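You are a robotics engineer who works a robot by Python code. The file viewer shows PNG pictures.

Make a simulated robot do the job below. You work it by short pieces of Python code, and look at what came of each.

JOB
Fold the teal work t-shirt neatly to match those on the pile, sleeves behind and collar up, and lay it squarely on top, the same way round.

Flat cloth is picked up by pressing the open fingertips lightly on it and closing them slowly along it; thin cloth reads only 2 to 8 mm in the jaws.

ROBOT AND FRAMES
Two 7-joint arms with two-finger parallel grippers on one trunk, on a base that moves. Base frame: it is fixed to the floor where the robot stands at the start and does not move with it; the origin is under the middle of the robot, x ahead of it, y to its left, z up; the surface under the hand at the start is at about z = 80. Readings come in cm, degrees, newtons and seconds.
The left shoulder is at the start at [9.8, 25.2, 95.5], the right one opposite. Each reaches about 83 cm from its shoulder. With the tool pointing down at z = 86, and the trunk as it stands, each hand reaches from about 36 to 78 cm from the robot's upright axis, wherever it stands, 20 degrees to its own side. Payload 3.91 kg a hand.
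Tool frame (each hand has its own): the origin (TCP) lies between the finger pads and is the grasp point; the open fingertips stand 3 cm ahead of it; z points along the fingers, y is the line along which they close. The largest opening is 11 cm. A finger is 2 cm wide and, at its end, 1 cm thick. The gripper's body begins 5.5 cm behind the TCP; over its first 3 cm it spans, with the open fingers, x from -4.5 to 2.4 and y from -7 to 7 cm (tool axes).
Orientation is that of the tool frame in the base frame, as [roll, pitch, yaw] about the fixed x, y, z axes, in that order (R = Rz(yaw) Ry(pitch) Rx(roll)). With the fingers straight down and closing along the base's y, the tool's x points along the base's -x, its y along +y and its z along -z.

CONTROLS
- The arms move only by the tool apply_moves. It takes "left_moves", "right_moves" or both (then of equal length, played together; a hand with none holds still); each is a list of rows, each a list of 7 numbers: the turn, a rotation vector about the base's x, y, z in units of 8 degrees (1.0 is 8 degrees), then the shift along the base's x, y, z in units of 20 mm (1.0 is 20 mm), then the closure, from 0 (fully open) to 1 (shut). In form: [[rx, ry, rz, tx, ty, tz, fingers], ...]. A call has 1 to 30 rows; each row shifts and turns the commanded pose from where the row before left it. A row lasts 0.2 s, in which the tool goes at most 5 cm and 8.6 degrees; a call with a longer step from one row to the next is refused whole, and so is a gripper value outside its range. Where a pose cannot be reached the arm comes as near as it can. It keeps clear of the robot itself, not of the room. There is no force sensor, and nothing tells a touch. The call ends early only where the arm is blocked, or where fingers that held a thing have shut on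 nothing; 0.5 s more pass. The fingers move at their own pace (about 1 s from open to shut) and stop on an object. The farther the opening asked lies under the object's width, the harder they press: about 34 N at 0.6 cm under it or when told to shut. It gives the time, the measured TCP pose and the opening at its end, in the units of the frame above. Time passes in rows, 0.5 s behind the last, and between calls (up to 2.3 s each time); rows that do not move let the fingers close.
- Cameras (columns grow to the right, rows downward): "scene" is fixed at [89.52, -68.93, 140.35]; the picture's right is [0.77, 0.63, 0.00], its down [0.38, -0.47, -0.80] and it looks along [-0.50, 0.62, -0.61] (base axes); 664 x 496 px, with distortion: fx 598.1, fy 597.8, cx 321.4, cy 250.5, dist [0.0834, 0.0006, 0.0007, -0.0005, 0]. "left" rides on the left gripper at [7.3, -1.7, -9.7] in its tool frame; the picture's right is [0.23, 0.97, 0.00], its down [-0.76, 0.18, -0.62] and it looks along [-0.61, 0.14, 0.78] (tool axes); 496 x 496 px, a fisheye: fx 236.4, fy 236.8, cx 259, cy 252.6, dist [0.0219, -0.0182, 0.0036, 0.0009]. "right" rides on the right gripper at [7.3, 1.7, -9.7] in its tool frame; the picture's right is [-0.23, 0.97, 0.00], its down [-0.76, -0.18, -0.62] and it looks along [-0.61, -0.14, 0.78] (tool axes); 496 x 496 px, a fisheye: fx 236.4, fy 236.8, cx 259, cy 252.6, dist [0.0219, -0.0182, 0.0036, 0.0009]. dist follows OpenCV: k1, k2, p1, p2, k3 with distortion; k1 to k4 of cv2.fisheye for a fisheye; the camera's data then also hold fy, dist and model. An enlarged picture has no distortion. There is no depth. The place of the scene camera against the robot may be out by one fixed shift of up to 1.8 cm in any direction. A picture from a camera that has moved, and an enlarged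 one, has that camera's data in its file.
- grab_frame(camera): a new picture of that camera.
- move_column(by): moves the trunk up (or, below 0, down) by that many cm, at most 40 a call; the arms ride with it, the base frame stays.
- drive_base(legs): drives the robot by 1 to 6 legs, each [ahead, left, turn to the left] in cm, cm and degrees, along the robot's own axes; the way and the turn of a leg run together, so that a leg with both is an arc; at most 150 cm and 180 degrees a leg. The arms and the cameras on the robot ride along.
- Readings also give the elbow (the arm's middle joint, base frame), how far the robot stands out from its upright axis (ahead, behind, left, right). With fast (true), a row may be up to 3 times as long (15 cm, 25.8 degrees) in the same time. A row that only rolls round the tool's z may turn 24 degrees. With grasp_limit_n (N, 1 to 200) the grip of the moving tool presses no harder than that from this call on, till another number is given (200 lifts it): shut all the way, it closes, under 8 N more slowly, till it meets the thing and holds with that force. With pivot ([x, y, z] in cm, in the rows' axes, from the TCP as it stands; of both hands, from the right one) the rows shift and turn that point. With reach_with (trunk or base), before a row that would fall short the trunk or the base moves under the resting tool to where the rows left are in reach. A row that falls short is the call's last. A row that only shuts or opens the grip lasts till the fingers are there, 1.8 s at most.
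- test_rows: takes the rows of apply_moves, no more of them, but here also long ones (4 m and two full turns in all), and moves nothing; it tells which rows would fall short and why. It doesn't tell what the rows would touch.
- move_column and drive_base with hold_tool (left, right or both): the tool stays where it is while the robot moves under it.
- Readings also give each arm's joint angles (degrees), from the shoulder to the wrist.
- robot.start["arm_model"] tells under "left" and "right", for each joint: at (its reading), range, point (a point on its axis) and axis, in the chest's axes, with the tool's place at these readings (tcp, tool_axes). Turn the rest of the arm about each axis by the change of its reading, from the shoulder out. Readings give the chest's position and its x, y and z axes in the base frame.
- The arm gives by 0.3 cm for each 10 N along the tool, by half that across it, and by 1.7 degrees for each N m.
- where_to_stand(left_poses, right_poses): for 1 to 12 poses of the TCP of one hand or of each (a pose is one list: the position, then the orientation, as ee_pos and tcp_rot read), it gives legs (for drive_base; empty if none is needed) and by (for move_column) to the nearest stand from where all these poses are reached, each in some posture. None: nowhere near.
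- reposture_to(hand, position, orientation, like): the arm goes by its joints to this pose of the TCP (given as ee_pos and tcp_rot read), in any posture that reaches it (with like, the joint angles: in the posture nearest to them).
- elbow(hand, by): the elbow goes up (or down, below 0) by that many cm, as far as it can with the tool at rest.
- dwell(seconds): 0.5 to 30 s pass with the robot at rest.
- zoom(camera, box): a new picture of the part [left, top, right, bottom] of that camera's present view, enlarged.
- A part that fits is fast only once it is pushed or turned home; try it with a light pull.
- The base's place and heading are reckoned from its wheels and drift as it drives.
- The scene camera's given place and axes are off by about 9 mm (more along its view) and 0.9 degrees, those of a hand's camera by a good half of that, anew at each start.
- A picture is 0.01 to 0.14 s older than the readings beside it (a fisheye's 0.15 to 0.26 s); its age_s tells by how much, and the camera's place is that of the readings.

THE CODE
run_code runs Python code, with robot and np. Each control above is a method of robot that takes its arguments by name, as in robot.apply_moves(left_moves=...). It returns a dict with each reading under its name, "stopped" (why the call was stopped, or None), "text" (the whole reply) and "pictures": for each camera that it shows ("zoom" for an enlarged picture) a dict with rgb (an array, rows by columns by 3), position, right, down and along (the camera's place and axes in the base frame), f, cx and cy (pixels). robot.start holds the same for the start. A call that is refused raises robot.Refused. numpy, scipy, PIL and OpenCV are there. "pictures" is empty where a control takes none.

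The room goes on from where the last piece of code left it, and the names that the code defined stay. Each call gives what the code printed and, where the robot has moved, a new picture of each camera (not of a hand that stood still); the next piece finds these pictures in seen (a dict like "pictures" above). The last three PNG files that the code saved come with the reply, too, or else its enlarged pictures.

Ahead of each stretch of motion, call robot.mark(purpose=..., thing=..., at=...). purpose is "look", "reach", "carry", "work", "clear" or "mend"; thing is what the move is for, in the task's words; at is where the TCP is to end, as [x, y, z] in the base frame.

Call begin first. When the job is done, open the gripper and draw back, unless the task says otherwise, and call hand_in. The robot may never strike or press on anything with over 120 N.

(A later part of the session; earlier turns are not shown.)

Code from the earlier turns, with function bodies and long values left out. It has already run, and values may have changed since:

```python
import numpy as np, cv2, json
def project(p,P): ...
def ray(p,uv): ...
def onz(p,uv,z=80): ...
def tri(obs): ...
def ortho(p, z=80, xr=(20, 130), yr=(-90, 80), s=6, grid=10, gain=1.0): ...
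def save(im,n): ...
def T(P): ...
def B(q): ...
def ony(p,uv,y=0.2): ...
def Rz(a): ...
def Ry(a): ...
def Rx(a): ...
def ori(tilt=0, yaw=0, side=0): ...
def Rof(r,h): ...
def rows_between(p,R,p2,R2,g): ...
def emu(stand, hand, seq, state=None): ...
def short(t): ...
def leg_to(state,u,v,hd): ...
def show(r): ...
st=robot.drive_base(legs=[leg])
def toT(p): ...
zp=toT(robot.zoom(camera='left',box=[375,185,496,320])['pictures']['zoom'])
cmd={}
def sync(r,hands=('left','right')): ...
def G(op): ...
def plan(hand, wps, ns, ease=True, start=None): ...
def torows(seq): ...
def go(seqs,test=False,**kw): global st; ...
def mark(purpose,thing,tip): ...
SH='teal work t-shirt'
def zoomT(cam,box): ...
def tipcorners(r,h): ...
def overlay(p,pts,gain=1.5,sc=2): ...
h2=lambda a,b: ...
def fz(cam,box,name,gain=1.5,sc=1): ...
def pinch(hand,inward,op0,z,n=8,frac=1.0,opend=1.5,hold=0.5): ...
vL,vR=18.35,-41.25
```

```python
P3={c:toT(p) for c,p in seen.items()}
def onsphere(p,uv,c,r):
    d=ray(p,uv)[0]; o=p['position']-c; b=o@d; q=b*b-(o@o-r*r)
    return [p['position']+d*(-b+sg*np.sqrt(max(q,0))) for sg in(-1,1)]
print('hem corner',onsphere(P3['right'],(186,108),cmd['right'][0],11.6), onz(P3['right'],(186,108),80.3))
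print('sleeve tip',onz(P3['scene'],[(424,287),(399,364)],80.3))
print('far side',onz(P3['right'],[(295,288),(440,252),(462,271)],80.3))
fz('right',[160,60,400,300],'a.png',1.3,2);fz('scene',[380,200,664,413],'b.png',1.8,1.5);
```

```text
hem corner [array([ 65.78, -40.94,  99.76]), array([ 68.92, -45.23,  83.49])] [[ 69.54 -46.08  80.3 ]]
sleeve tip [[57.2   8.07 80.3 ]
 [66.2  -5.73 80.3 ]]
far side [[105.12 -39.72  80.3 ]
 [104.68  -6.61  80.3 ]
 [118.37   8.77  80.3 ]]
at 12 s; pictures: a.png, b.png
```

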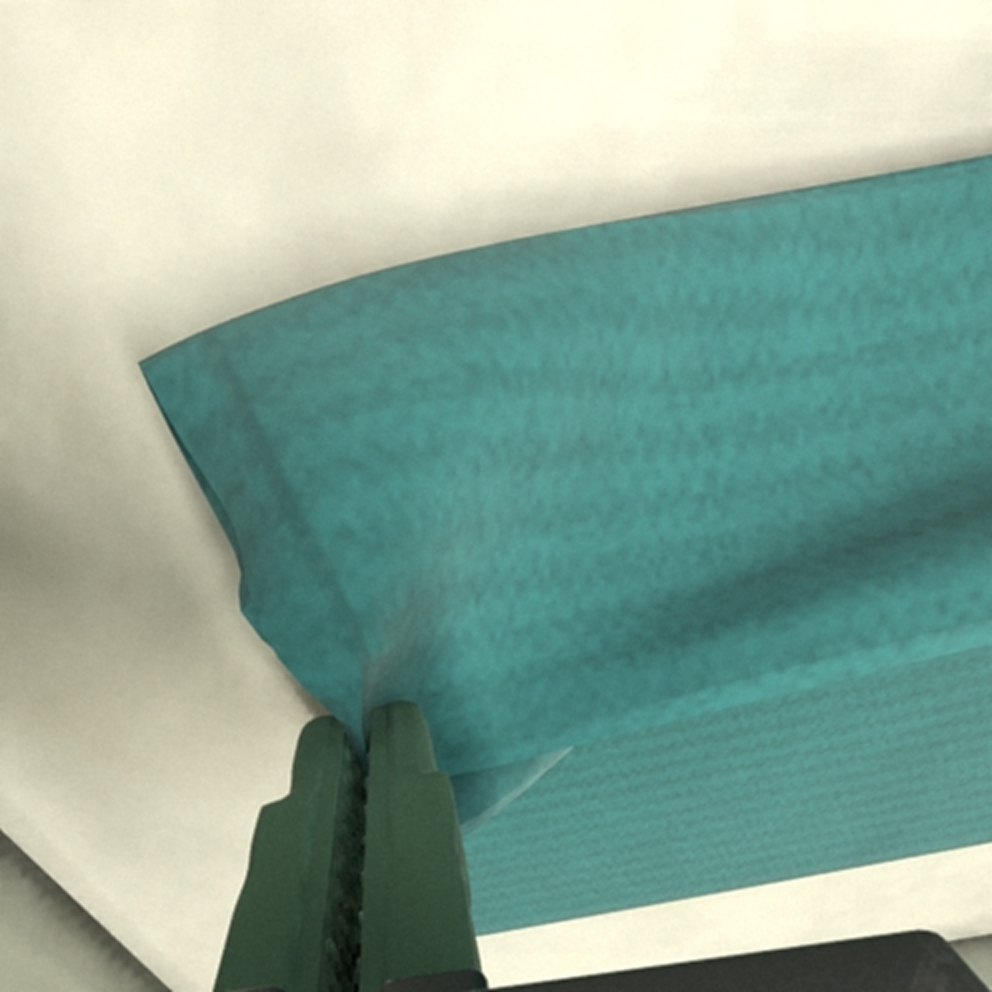

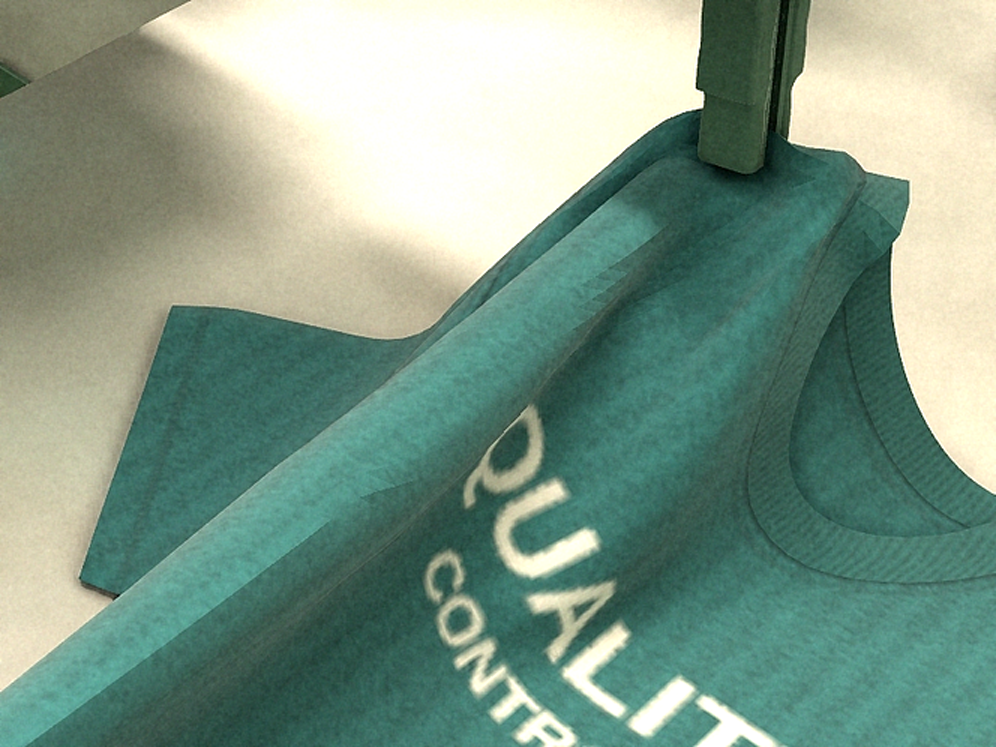

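```python
go({'left':plan('left',[((82,vL+.1,101),ori(28,0,-2),1),((91,vL+.2,108.5),ori(47,0,-2),1)],[6,6]),
    'right':plan('right',[((82.9,vR-.1,100.6),ori(28,0,2),1),((91.9,vR-.2,108.1),ori(47,0,2),1)],[6,6])})
```

```text
left_moves 12 max step cm 2.16 deg 3.8
right_moves 12 max step cm 2.16 deg 3.8
stopped None t 15.0
left tip [ 91.07  18.47 108.5 ] z [ 0.73 -0.03 -0.68] y [ 0.    1.   -0.04] open 0.41 elbow [ 60.69  42.76 109.72] [154.4, 28.4, -78.3, 86.4, 72.8, -88.4, 56.9]
right tip [ 91.97 -41.45 108.09] z [ 0.73  0.02 -0.68] y [-0.    1.    0.03] open 0.38 elbow [ 46.18 -45.3  115.6 ] [14.5, 130.5, 33.8, 76.7, 116.8, -54.6, 13.8]
base [24.34  4.05] 0.7 out [68.0, 32.0, 46.0, 57.0] chest [32.44  3.95 96.83]
left resid [ 0.07 -0.08  0.  ] [-0.04 -0.24 -0.19]
right resid [ 0.07  0.   -0.01] [-0.23 -0.03  0.1 ]
at 15 s; pictures: scene, right, left
```

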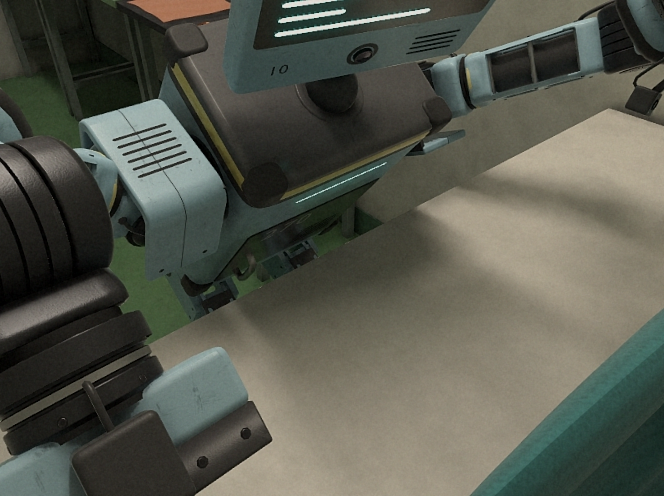

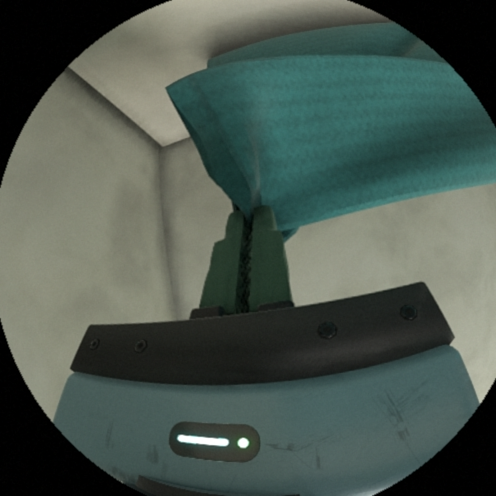

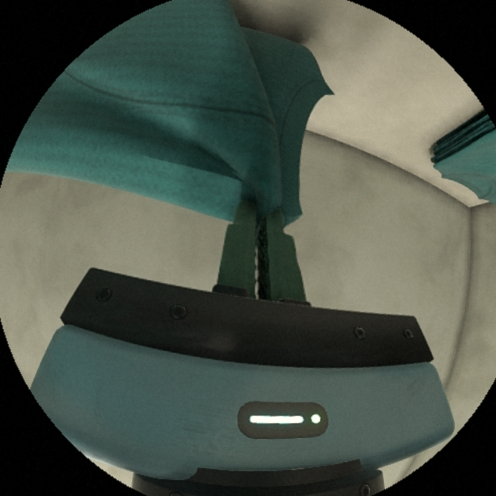

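```python
P4={c:toT(p) for c,p in seen.items()}
print('hem corner',onsphere(P4['right'],(166,88),cmd['right'][0],11.6))
za=fz('left',[120,0,320,120],'a.png',1.6,1.6);zb=fz('right',[330,0,496,150],'b.png',1.6,1.6);zc=fz('left',[60,0,260,100],'c.png',1.6,1.6)
```

```text
hem corner [array([ 80.3 , -41.28, 108.16]), array([ 88.75, -45.61,  97.74])]
at 18 s; pictures: a.png, b.png, c.png
```

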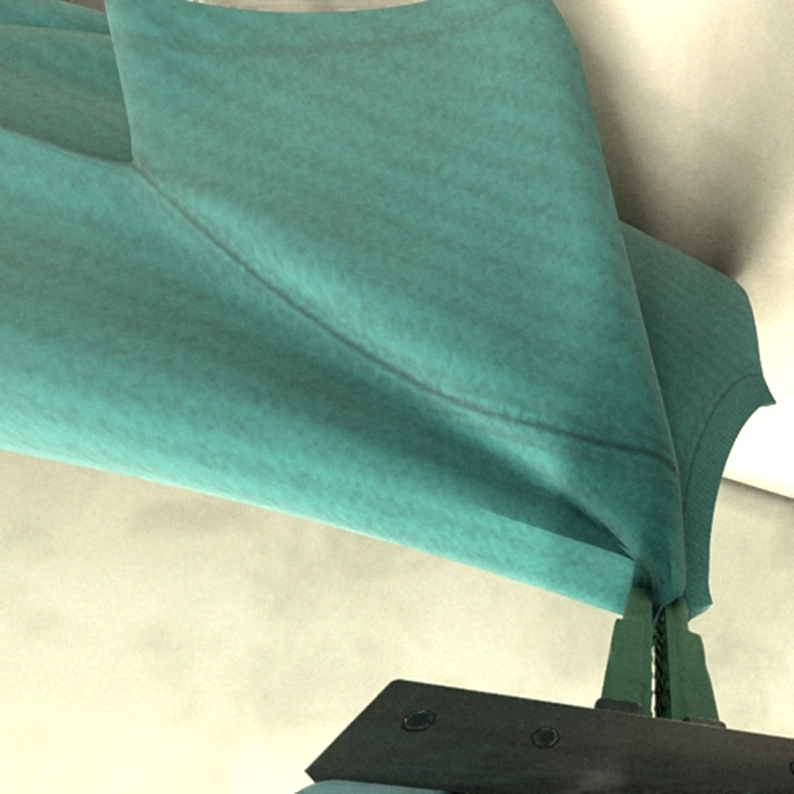

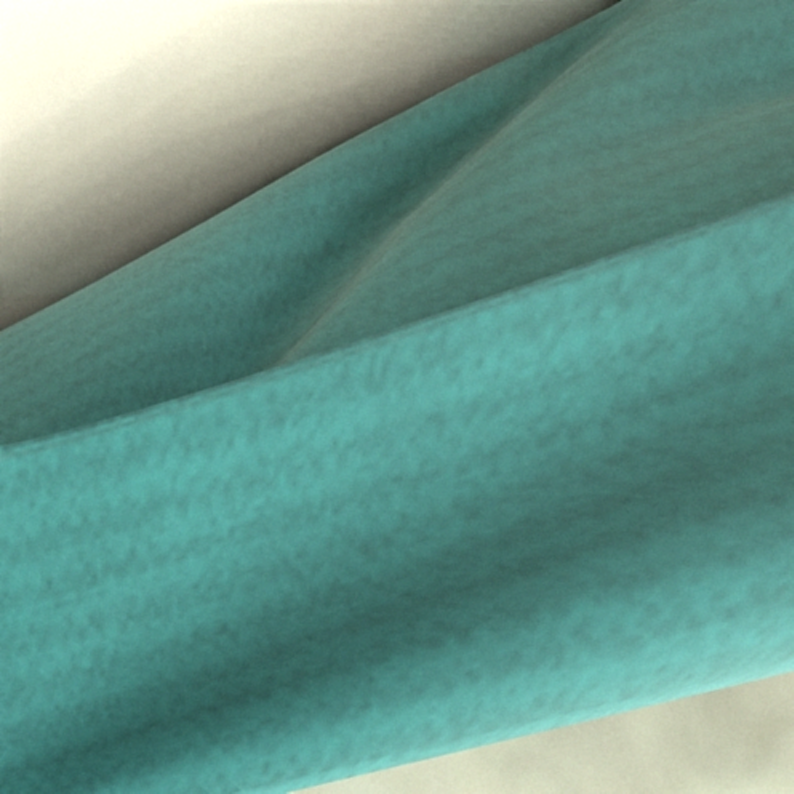

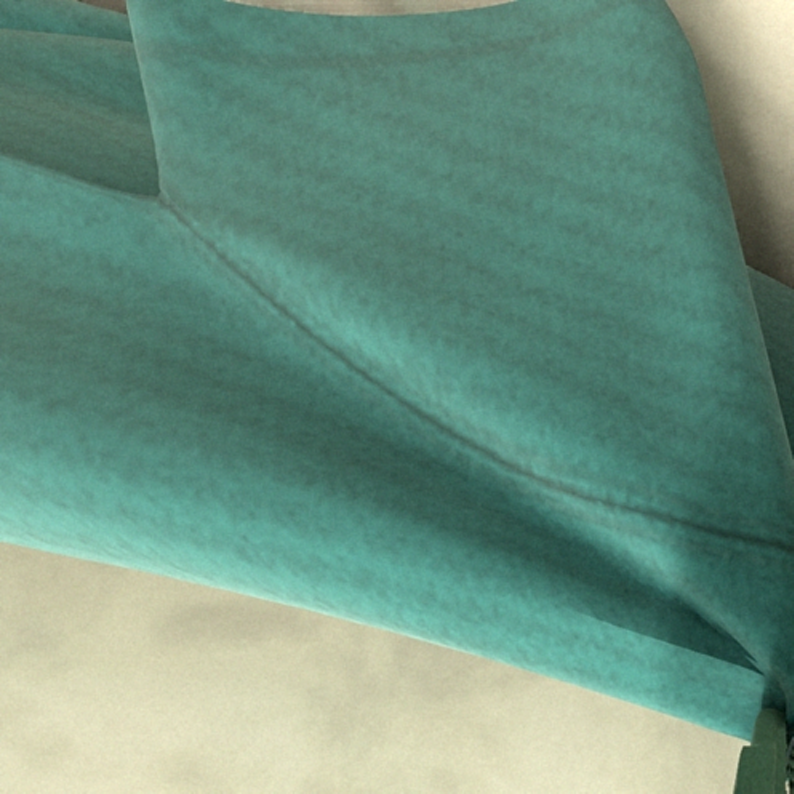

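```python
path=[(89,104.5,47,4),(82,101,44,5),(76,94,37,5),(70,90,28,4),(65,85.5,20,4),(62.3,82.3,15,4)]
mark('work',SH,(62.3,vL,82.3))
go({'left':plan('left',[((u,vL+.2,z),ori(t,0,-2),1) for u,z,t,n in path],[p[3] for p in path]),
    'right':plan('right',[((u+.9,vR-.2,z-.4),ori(t,0,2),1) for u,z,t,n in path],[p[3] for p in path])})
```

```text
left_moves 26 max step cm 2.02 deg 2.44
right_moves 26 max step cm 2.02 deg 2.44
stopped None t 23.7
left tip [62.33 18.6  82.24] z [ 0.26 -0.04 -0.97] y [ 0.    1.   -0.04] open 0.41 elbow [ 59.2   50.12 100.9 ] [139.6, 43.2, -81.6, 142.8, 92.8, -93.3, 99.4]
right tip [ 63.28 -41.43  81.91] z [ 0.26  0.03 -0.97] y [0.   1.   0.03] open 0.38 elbow [ 28.64 -52.05 106.81] [77.3, 115.6, -36.3, 130.8, 103.8, -67.1, 25.9]
base [24.34  4.05] 0.7 out [43.0, 32.0, 53.0, 64.0] chest [32.5   3.94 96.57]
left resid [ 0.03  0.05 -0.06] [-0.32  0.09 -0.02]
right resid [0.08 0.02 0.01] [-0.16  0.09 -0.01]
at 24 s; pictures: scene, right, left
```

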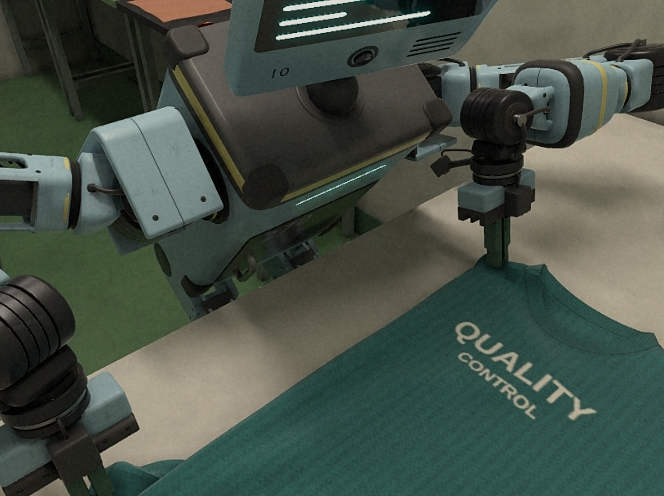

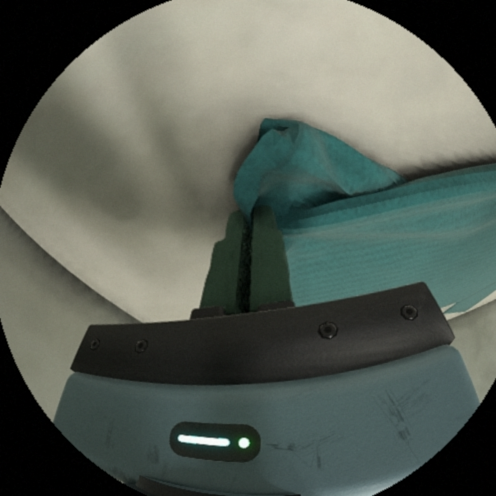

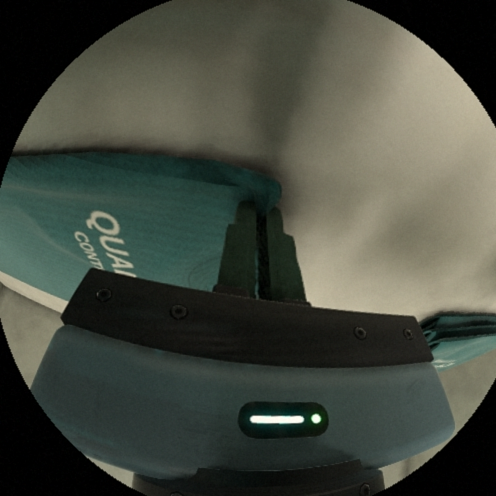

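```python
P5={c:toT(p) for c,p in seen.items()}
za=fz('right',[200,80,440,280],'a.png',1.6,2)
zb=fz('scene',[60,400,260,496],'b.png',2,1.5)
zc=fz('scene',[380,220,600,380],'c.png',2,1.5)
print(onz(P5['right'],[(264,119),(300,121),(400,178),(490,158),(236,180)],81))
print(onz(P5['scene'],[(476,268),(400,316),(300,385),(185,460),(140,493)],81))
```

```text
[[ 57.32 -39.78  81.  ]
 [ 57.82 -38.04  81.  ]
 [ 62.8  -31.45  81.  ]
 [ 61.73 -21.88  81.  ]
 [ 60.53 -42.12  81.  ]]
[[ 59.42  17.15  81.  ]
 [ 60.14   0.16  81.  ]
 [ 61.58 -18.52  81.  ]
 [ 62.25 -34.74  81.  ]
 [ 62.83 -40.2   81.  ]]
at 24 s; pictures: a.png, b.png, c.png
```

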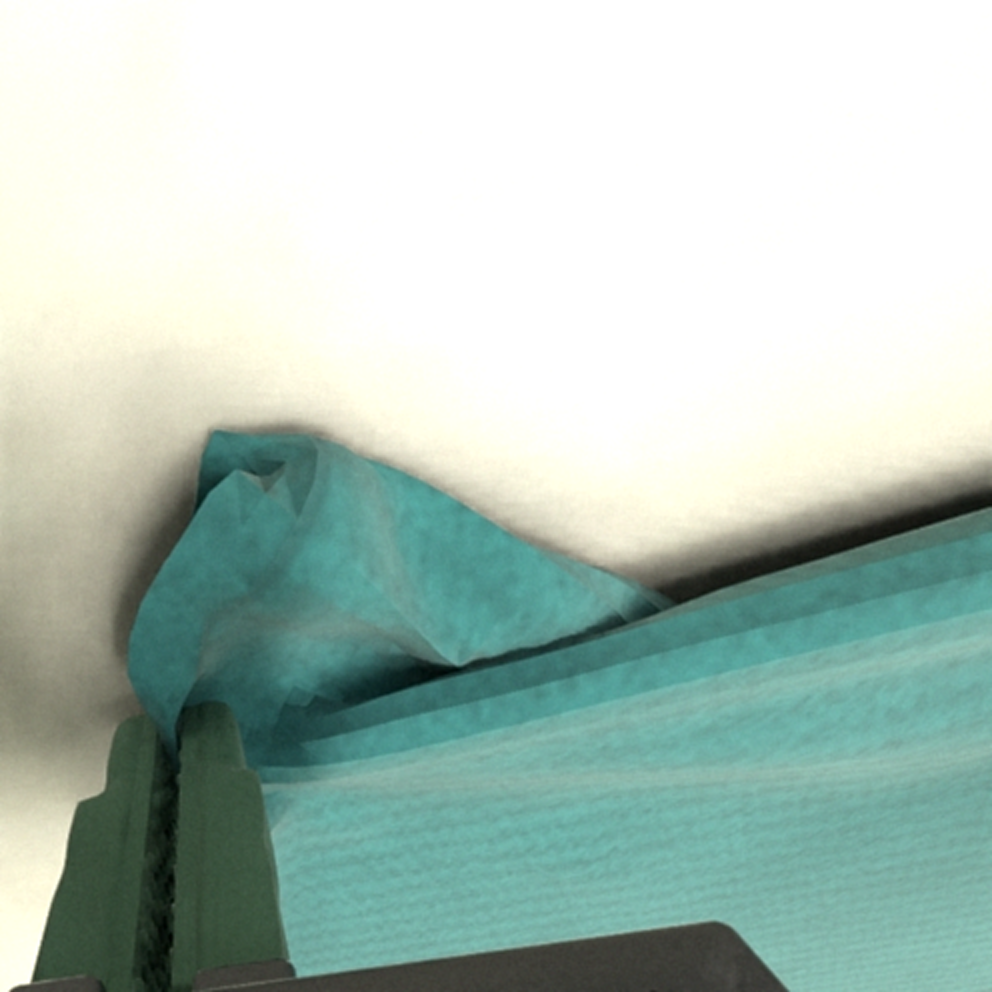

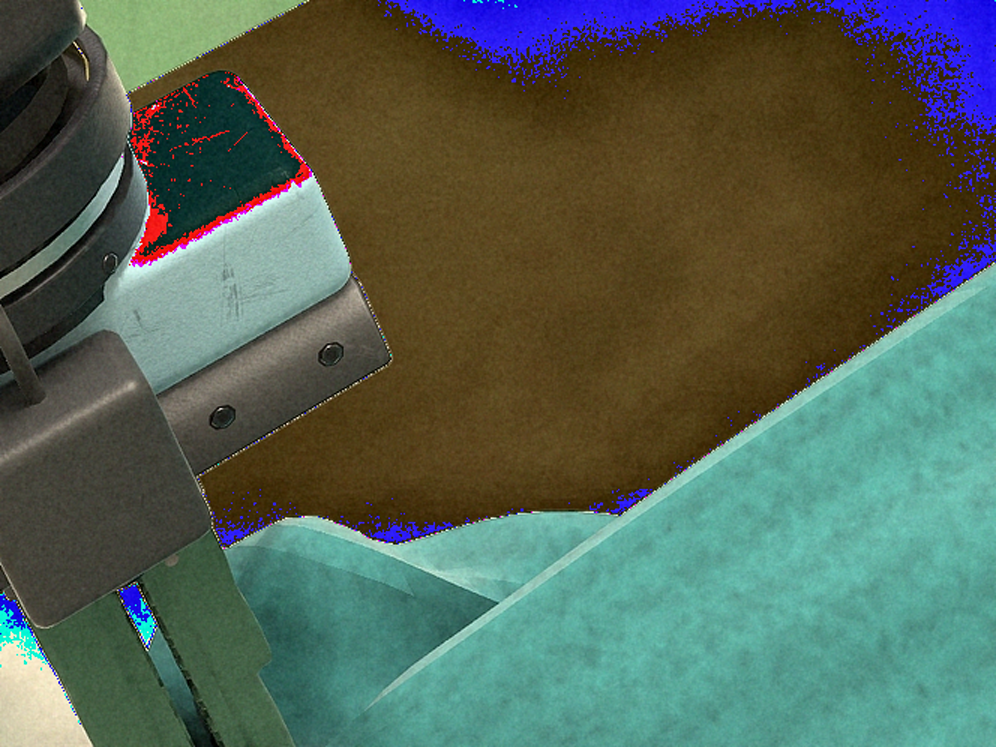

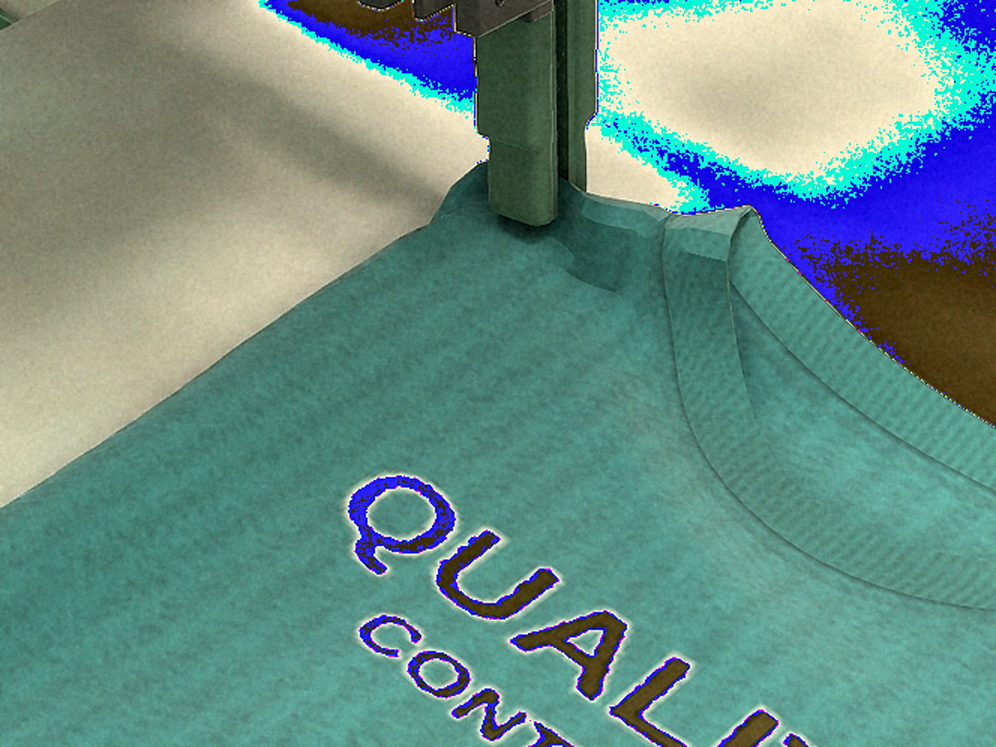

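```python
def fz(cam,box,name,gain=1.5,sc=1):
    z=zoomT(cam,box); im=np.clip(z['rgb'].astype(float)*gain,0,255).astype(np.uint8)
    if sc!=1: im=cv2.resize(im,None,fx=sc,fy=sc,interpolation=cv2.INTER_CUBIC)
    save(im,name); return z
def vkeep(u,z,L=60.0):
    p=cmd['left'][0]; return p[1]-np.sqrt(L*L-(u-p[0])**2-(z-p[2])**2)
mark('mend','hem corner of the teal work t-shirt',(75,-39.4,92.5))
go({'right':plan('right',[((68,vkeep(68,87.5),87.5),ori(38,0,2),1),((75.5,vkeep(75.5,92.5),92.5),ori(66,0,2),1)],[5,6])})
fz('right',[120,20,440,280],'a.png',1.4,1.6);
```

```text
right_moves 11 max step cm 1.67 deg 5.7
stopped None t 27.1
left tip [62.35 18.55 82.26] z [ 0.26 -0.04 -0.97] y [ 0.    1.   -0.04] open 0.41 elbow [ 59.21  50.01 101.  ] [139.6, 43.1, -81.6, 142.8, 92.7, -93.3, 99.4]
right tip [ 75.56 -39.1   92.45] z [ 0.91  0.01 -0.41] y [0.   1.   0.03] open 0.38 elbow [ 27.88 -53.27 102.51] [93.8, 110.9, -49.0, 138.2, 51.6, -36.6, 62.1]
base [24.34  4.05] 0.7 out [51.0, 32.0, 53.0, 65.0] chest [32.49  3.94 96.57]
right resid [ 0.06 -0.02 -0.05] [-0.07  0.23 -0.01]
at 27 s; pictures: scene, right, a.png
```

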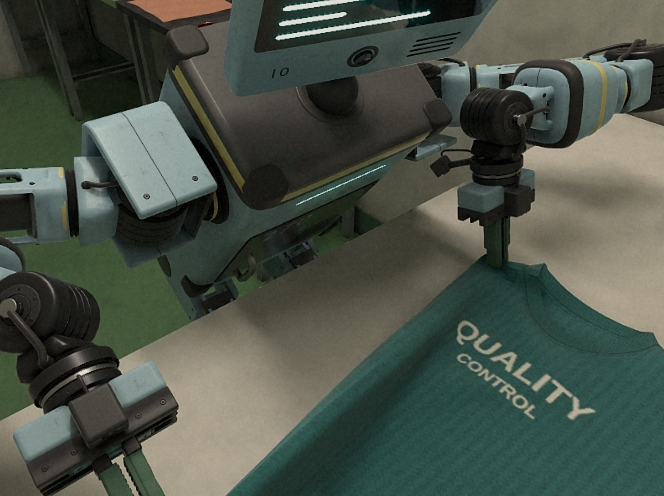

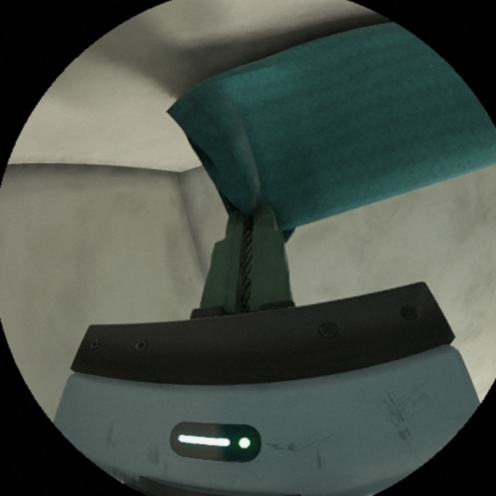

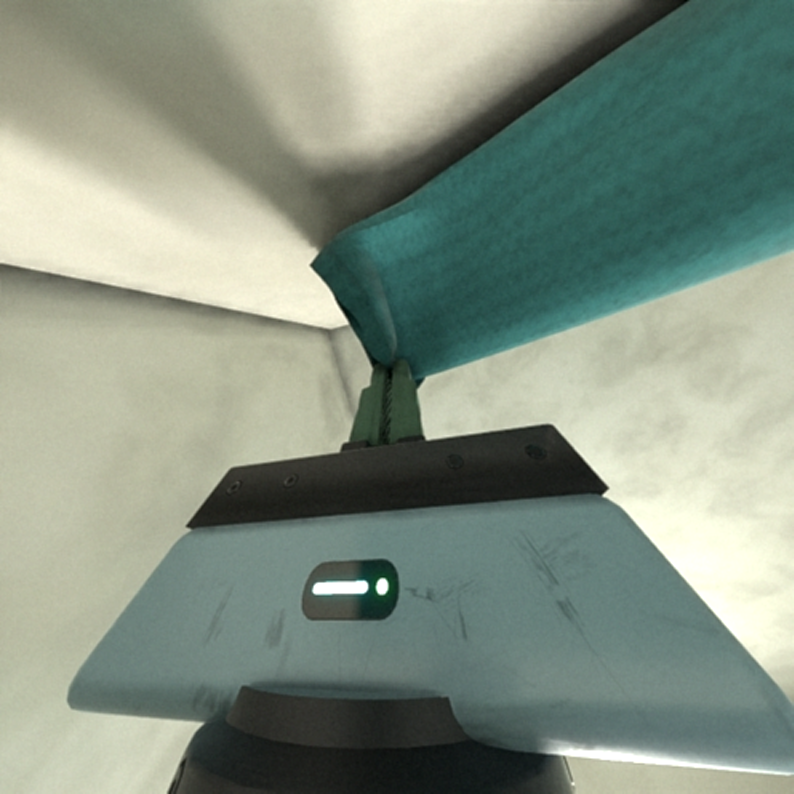

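```python
P6={c:toT(p) for c,p in seen.items()}
for r_ in (11,11.6,12): print('hem corner',onsphere(P6['right'],(167,110),cmd['right'][0],r_)[1])
print(P6['right']['position'])
```

```text
hem corner [ 76.98 -43.95  82.75]
hem corner [ 77.73 -44.26  82.36]
hem corner [ 78.21 -44.45  82.11]
[ 60.89 -37.39  91.03]
at 27 s; pictures: none, as the robot has not moved
```

```python
path=[(74.3,90,66,3),(69.5,87,57,4),(65.8,84.3,42,4),(63.2,81.9,22,5)]
mark('work',SH,(63.2,-41.4,81.9))
go({'right':plan('right',[((u,vkeep(u,z),z),ori(t,0,2),1) for u,z,t,n in path],[p[3] for p in path])})
fz('right',[160,80,440,300],'a.png',1.4,1.6);
```

```text
right_moves 16 max step cm 1.73 deg 4.57
stopped None t 31.1
left tip [62.35 18.57 82.25] z [ 0.26 -0.04 -0.97] y [-0.    1.   -0.04] open 0.41 elbow [ 59.19  50.14 101.01] [139.3, 43.1, -81.9, 142.8, 92.3, -93.2, 99.4]
right tip [ 63.24 -41.51  81.8 ] z [ 0.37  0.03 -0.93] y [-0.    1.    0.03] open 0.38 elbow [ 27.03 -48.23 113.82] [67.8, 129.4, -38.8, 134.9, 107.1, -44.1, 21.7]
base [24.34  4.05] 0.7 out [43.0, 32.0, 53.0, 60.0] chest [32.43  3.93 96.77]
right resid [ 0.04 -0.07 -0.1 ] [-0.05 -0.01  0.09]
at 31 s; pictures: scene, right, a.png
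```

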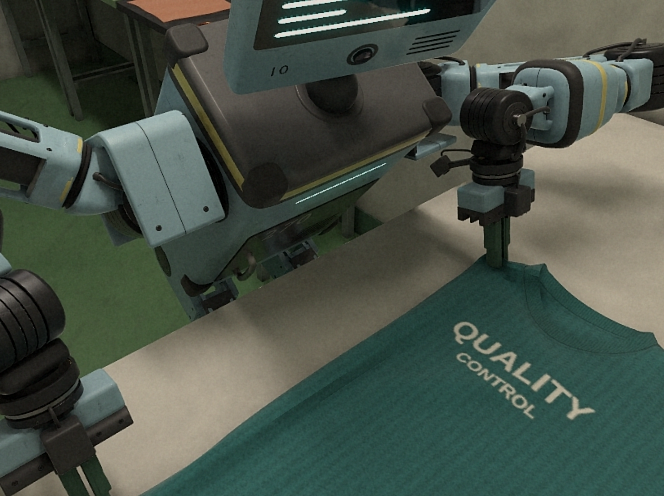

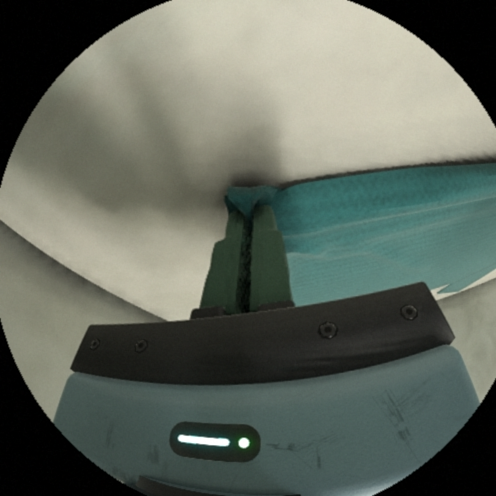

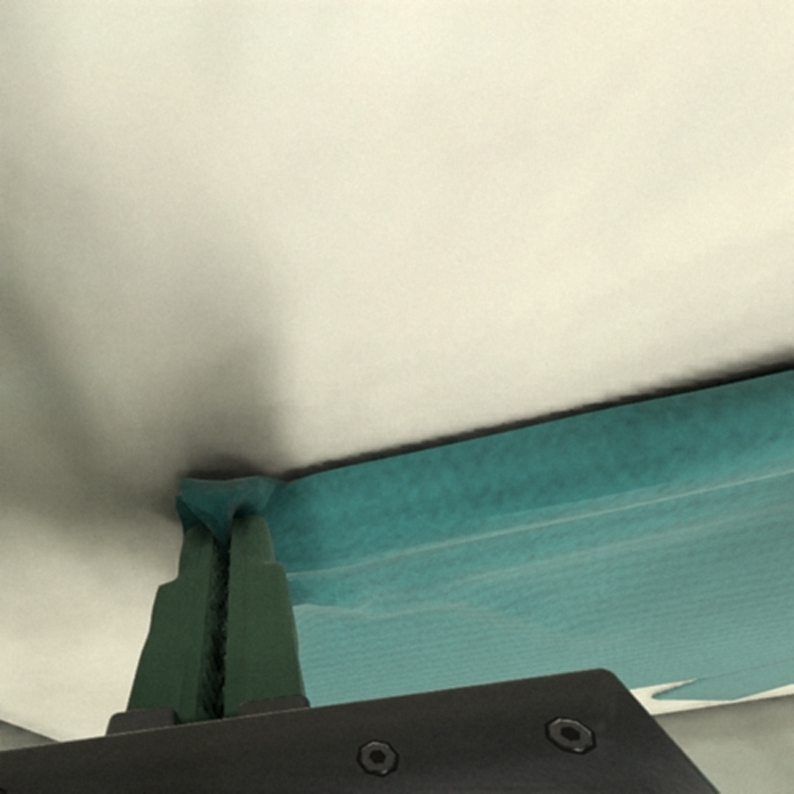

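```python
def release(hand,outward,op=5,n=4):
    p,R,g=cmd[hand]; seq=[cmd[hand]]
    for o in np.linspace(0.4,op,n+1)[1:]:
        seq.append((p+np.array(outward,float)*(o-0.4)/2,R,G(o)))
    return seq
a=release('left',(0,1,0)); b=release('right',(0,-1,0))
a+=plan('left',[((63,21,87),ori(12,0,-2),G(5)),((73,20.6,94),ori(0,0,-2),G(5))],[4,6],start=a[-1])[1:]
b+=plan('right',[((63.8,-43.8,86.6),ori(17,0,2),G(5)),((74,-43.4,94),ori(0,0,2),G(5))],[4,6],start=b[-1])[1:]
mark('clear',SH,(73,20.6,94))
go({'left':a,'right':b})
```

```text
left_moves 14 max step cm 3.18 deg 2.5
right_moves 14 max step cm 3.35 deg 3.54
stopped None t 34.2
left tip [73.13 20.61 93.96] z [ 0.   -0.04 -1.  ] y [-0.    1.   -0.04] open 5.02 elbow [ 60.29  47.18 104.81] [145.8, 36.9, -77.0, 101.8, 110.5, -107.4, 69.5]
right tip [ 74.09 -43.48  93.99] z [-0.    0.03 -1.  ] y [-0.    1.    0.03] open 4.99 elbow [ 43.31 -45.35 116.81] [23.5, 132.2, 10.7, 87.9, 132.9, -84.7, 6.2]
base [24.34  4.05] 0.7 out [54.0, 32.0, 50.0, 57.0] chest [32.43  3.94 96.79]
left resid [ 0.13  0.01 -0.04] [-0.2 -0.   0.2]
right resid [ 0.09 -0.08 -0.01] [-0.1  0.1  0.1]
at 34 s; pictures: scene, right, left
```

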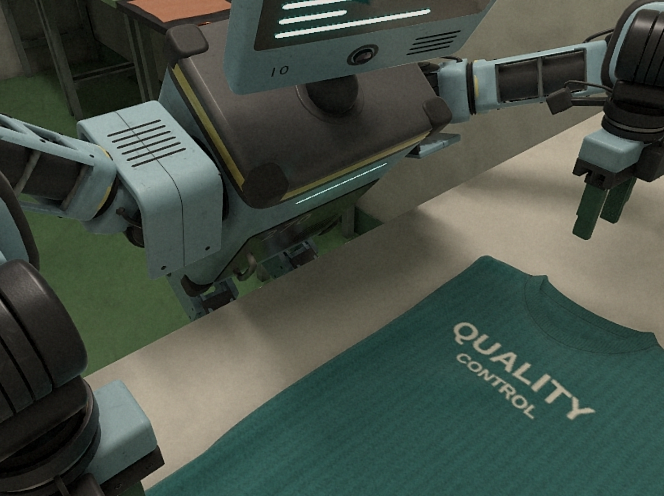

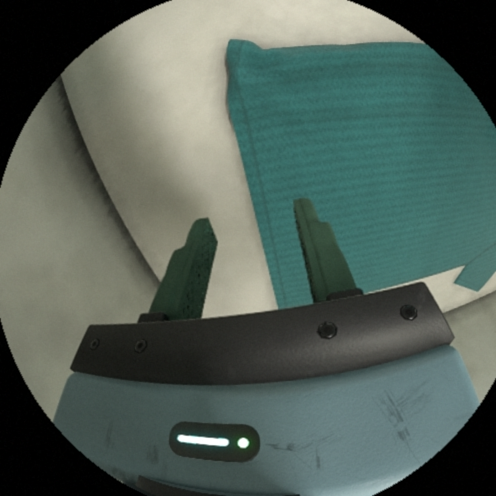

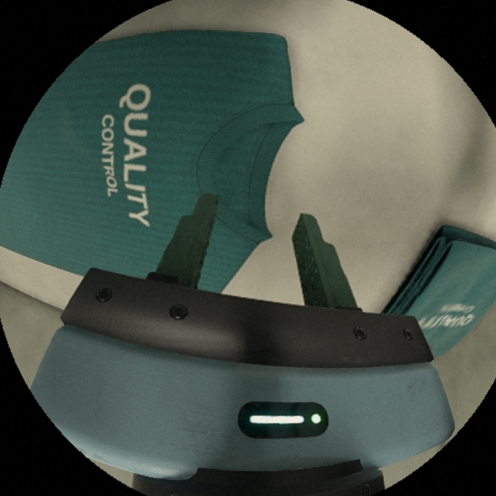

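```python
P7={c:toT(p) for c,p in seen.items()}
save(ortho(P7['left'],z=81,xr=(52,108),yr=(-30,36),s=14,grid=5,gain=1.5),'a.png')
save(ortho(P7['right'],z=80.7,xr=(52,108),yr=(-56,10),s=14,grid=5,gain=1.3),'b.png')
fz('right',[200,20,320,140],'c.png',1.3,1.5);
```

```text
at 34 s; pictures: a.png, b.png, c.png
```

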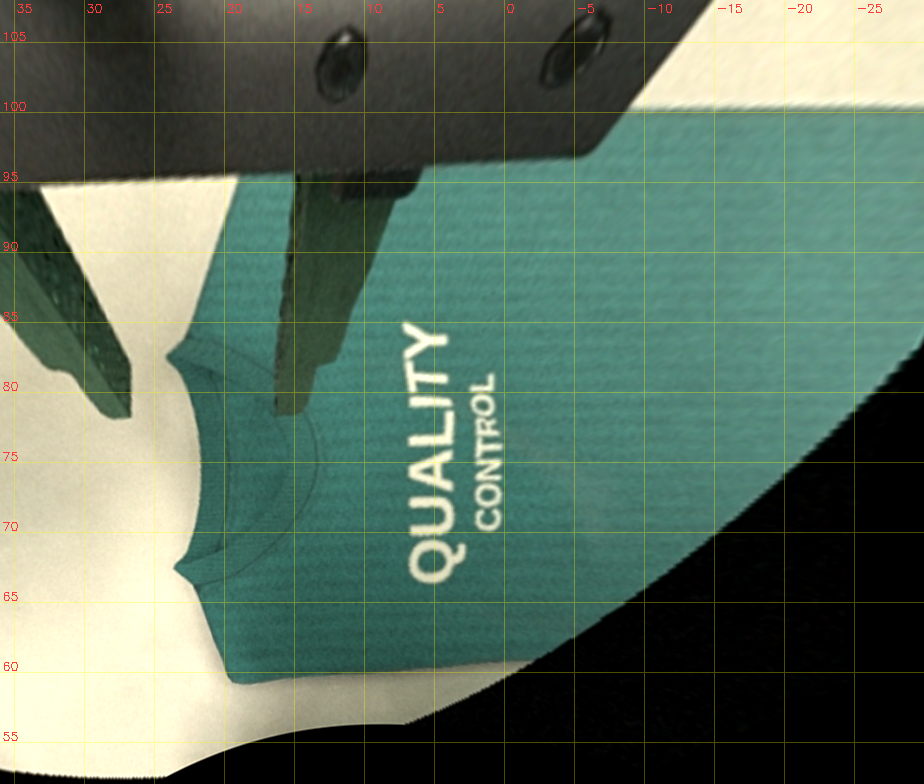

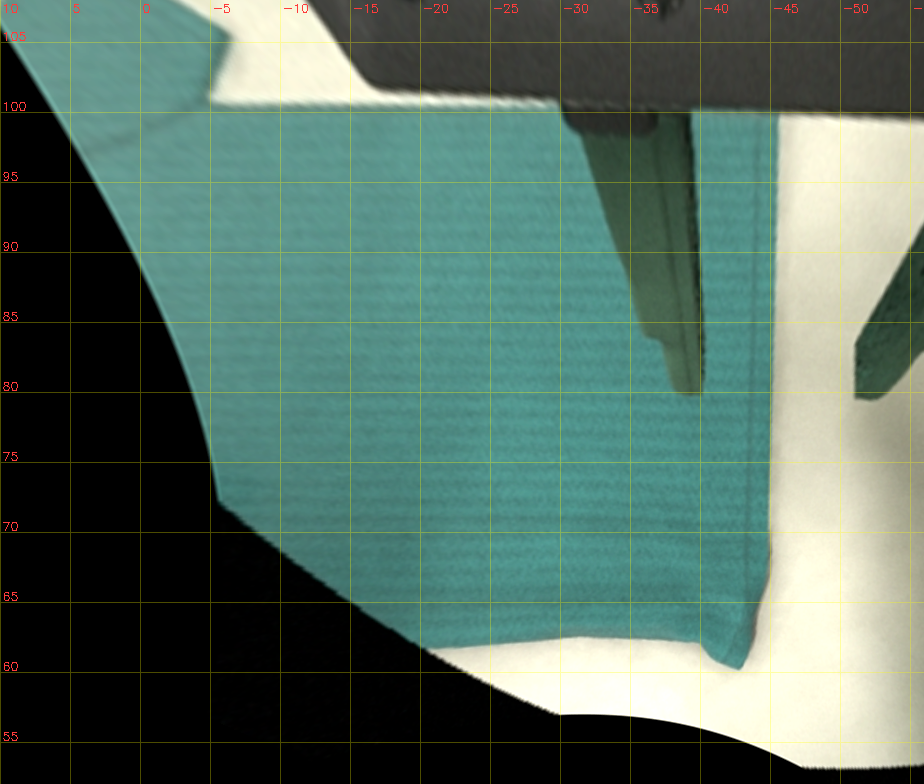

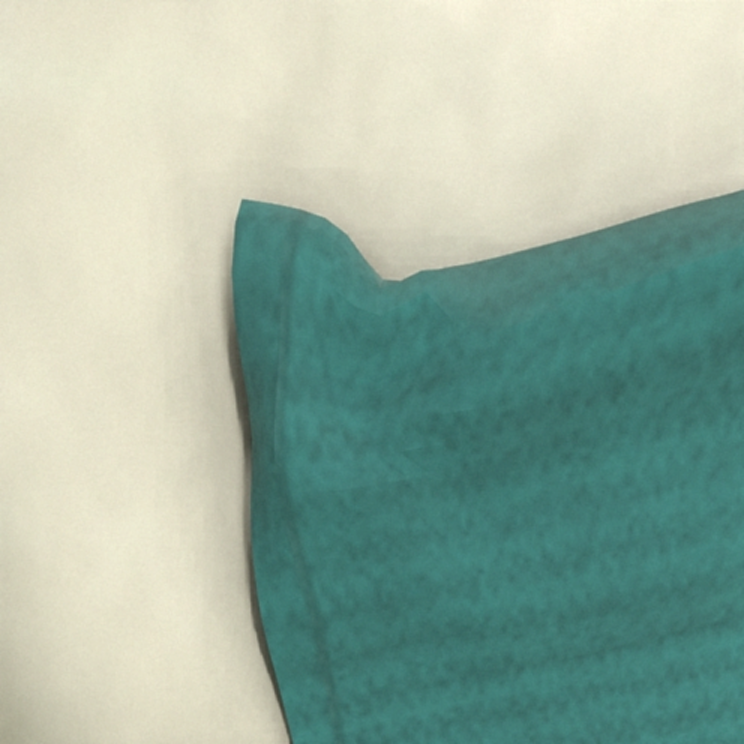

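```python
def tst(hand,wps,start=None):
    seq=[start or cmd[hand]]+[(np.array(p,float),R,cmd[hand][2]) for p,R in wps]
    return robot.test_rows(**{hand+'_moves':torows(seq)})['text']
for hand,v,du in (('left',18.7,0),('right',-43.3,.8)):
  for yaw in (90,-90):
    pts=[(81,90,0,yaw/2),(89,86,0,yaw),(89,80,0,yaw),(83,89,0,yaw),(72,99,5,yaw),(60,105.5,10,yaw),(68,99,5,yaw),(75,90,-8,yaw),(80,88,-10,yaw),(85.5,82,-10,yaw)]
    print(hand,yaw,tst(hand,[((u+du,v,z),ori(t,y)) for u,z,t,y in pts])[:260])
zp3=fz('left',[370,210,496,370],'a.png',1.6,2)
```

```text
left 90 left hand would fall short: row 6, 7 (row 6: the arm would meet the robot's body; short by 5.2 cm and 2.0 degrees; another posture of the arm reaches the last pose; with reach_with the robot looks for a place from which the rows are in reach)
left -90 left hand would fall short: row 6, 7 (row 6: the arm would meet the robot's body; short by 5.2 cm and 2.0 degrees; another posture of the arm reaches the last pose; with reach_with the robot looks for a place from which the rows are in reach)
right 90 every row is in reach
right -90 every row is in reach
at 34 s; pictures: scene, a.png
```

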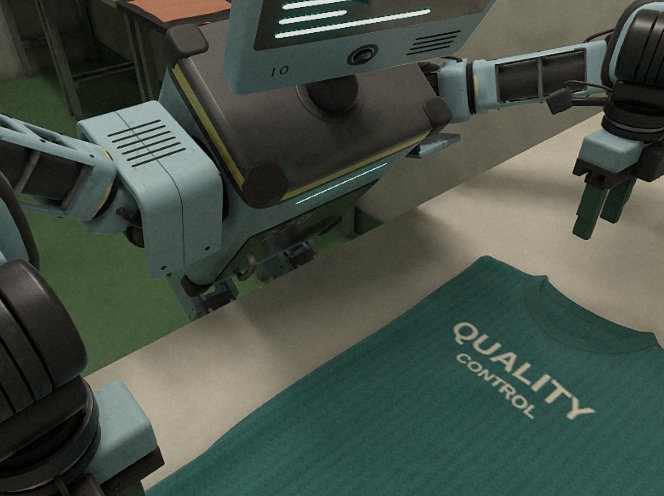

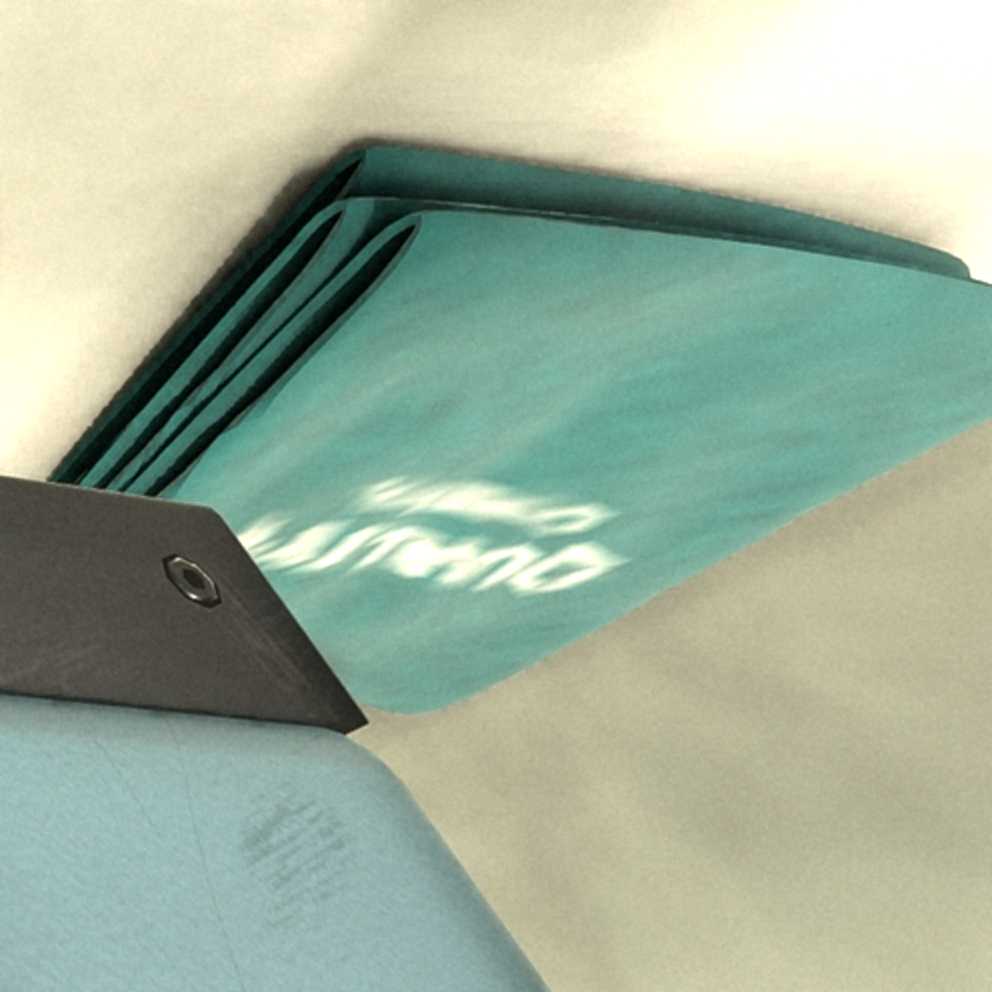

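```python
for side in (-10,-18,-26):
  for yaw in (90,):
    pts=[(81,90,0,yaw/2,0),(89,86,0,yaw,0),(89,80,0,yaw,0),(83,89,0,yaw,0),(72,99,0,yaw,side*.6),(60.5,105.3,0,yaw,side),(68,99,0,yaw,side*.6),(75,90,-8,yaw,0),(80,88,-10,yaw,0),(85.5,82,-10,yaw,0)]
    print(side,yaw,tst('left',[((u,18.7,z),ori(t,y,sd)) for u,z,t,y,sd in pts])[:200])
print('far left',tri([(zp,(395/2,757/2)),(zp3,h2(415,714))]))
print('Q',tri([(zp,(562/2,575/2)),(zp3,h2(630,557))]))
print('NR',tri([(zp,(388/2,254/2)),(zp3,h2(420,213))]))
```

```text
-10 90 every row is in reach
-18 90 every row is in reach
-26 90 every row is in reach
far left (array([102.09,  75.48,  86.02]), [0.0038547690990544045, 0.003854769099067803])
Q (array([86.46, 71.26, 85.79]), [0.007073072974019594, 0.007073072973997797])
NR (array([73.25, 46.46, 86.07]), [0.09186390001858426, 0.09186390001859979])
at 34 s; pictures: scene
```

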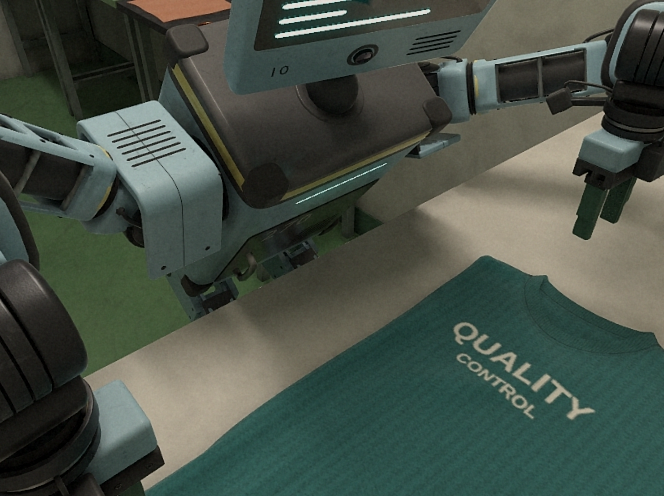

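```python
mark('reach',SH,(88.9,18.8,80.3))
go({'left':plan('left',[((83,19.5,91.5),ori(0,50),G(5)),((88.9,18.8,85),ori(0,90),G(5))],[8,7]),
    'right':plan('right',[((84,-43.3,91.5),ori(0,50),G(5)),((89.7,-43.3,85),ori(0,90),G(5))],[8,7])})
P8={c:toT(p) for c,p in st['pictures'].items()}
print(P8.keys())
```

```text
left_moves 15 max step cm 1.61 deg 7.22
right_moves 15 max step cm 1.62 deg 7.22
stopped None t 38.2
left tip [88.97 18.83 84.9 ] z [-0.  0. -1.] y [-1.    0.01  0.  ] open 5.02 elbow [ 65.2   37.99 102.41] [140.8, 19.6, -91.7, 64.1, 99.7, -97.5, 133.9]
right tip [ 89.78 -43.37  84.91] z [-0. -0. -1.] y [-1.  0.  0.] open 4.99 elbow [ 59.02 -40.48 107.09] [-21.6, 140.5, 42.5, 48.9, 124.6, -86.5, -90.7]
base [24.34  4.05] 0.7 out [71.0, 32.0, 41.0, 58.0] chest [32.47  3.94 96.7 ]
left resid [ 0.07  0.03 -0.1 ] [ 0.   0.1 -0.3]
right resid [ 0.08 -0.07 -0.09] [-0.1  0.1 -0. ]
dict_keys([])
at 38 s; pictures: scene, right, left
```

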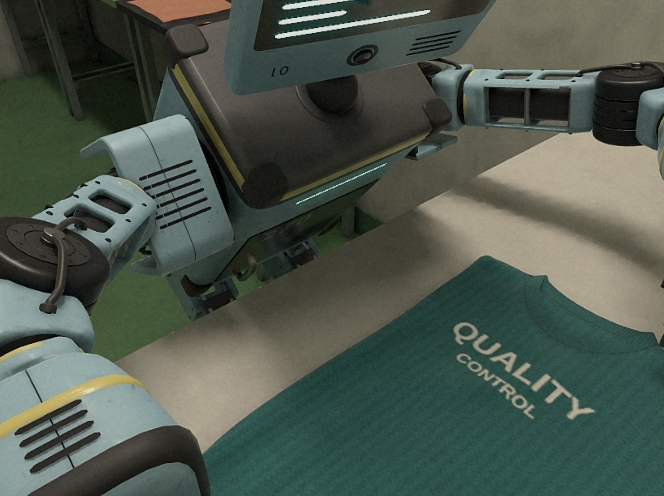

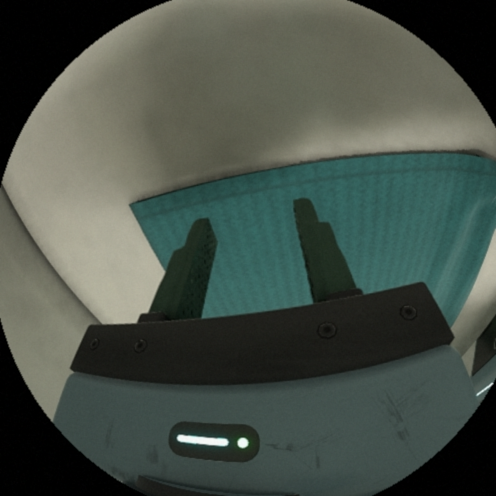

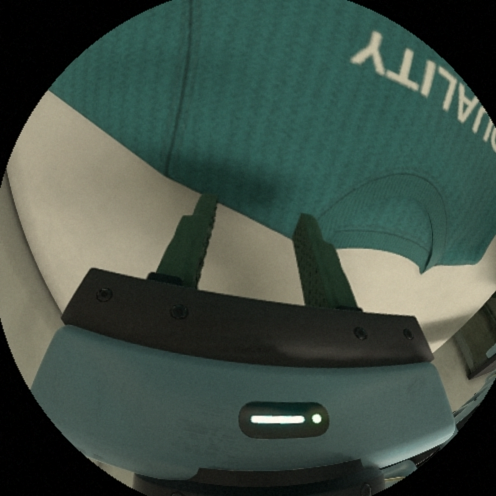

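```python
P8={c:toT(p) for c,p in seen.items()}
save(ortho(P8['left'],z=80.6,xr=(56,106),yr=(0,30),s=20,grid=2,gain=1.5),'a.png')
save(ortho(P8['right'],z=80.3,xr=(56,106),yr=(-54,-24),s=20,grid=2,gain=1.4),'b.png')
fz('right',[330,110,496,260],'c.png',1.6,1.6);
```

```text
at 38 s; pictures: a.png, b.png, c.png
```

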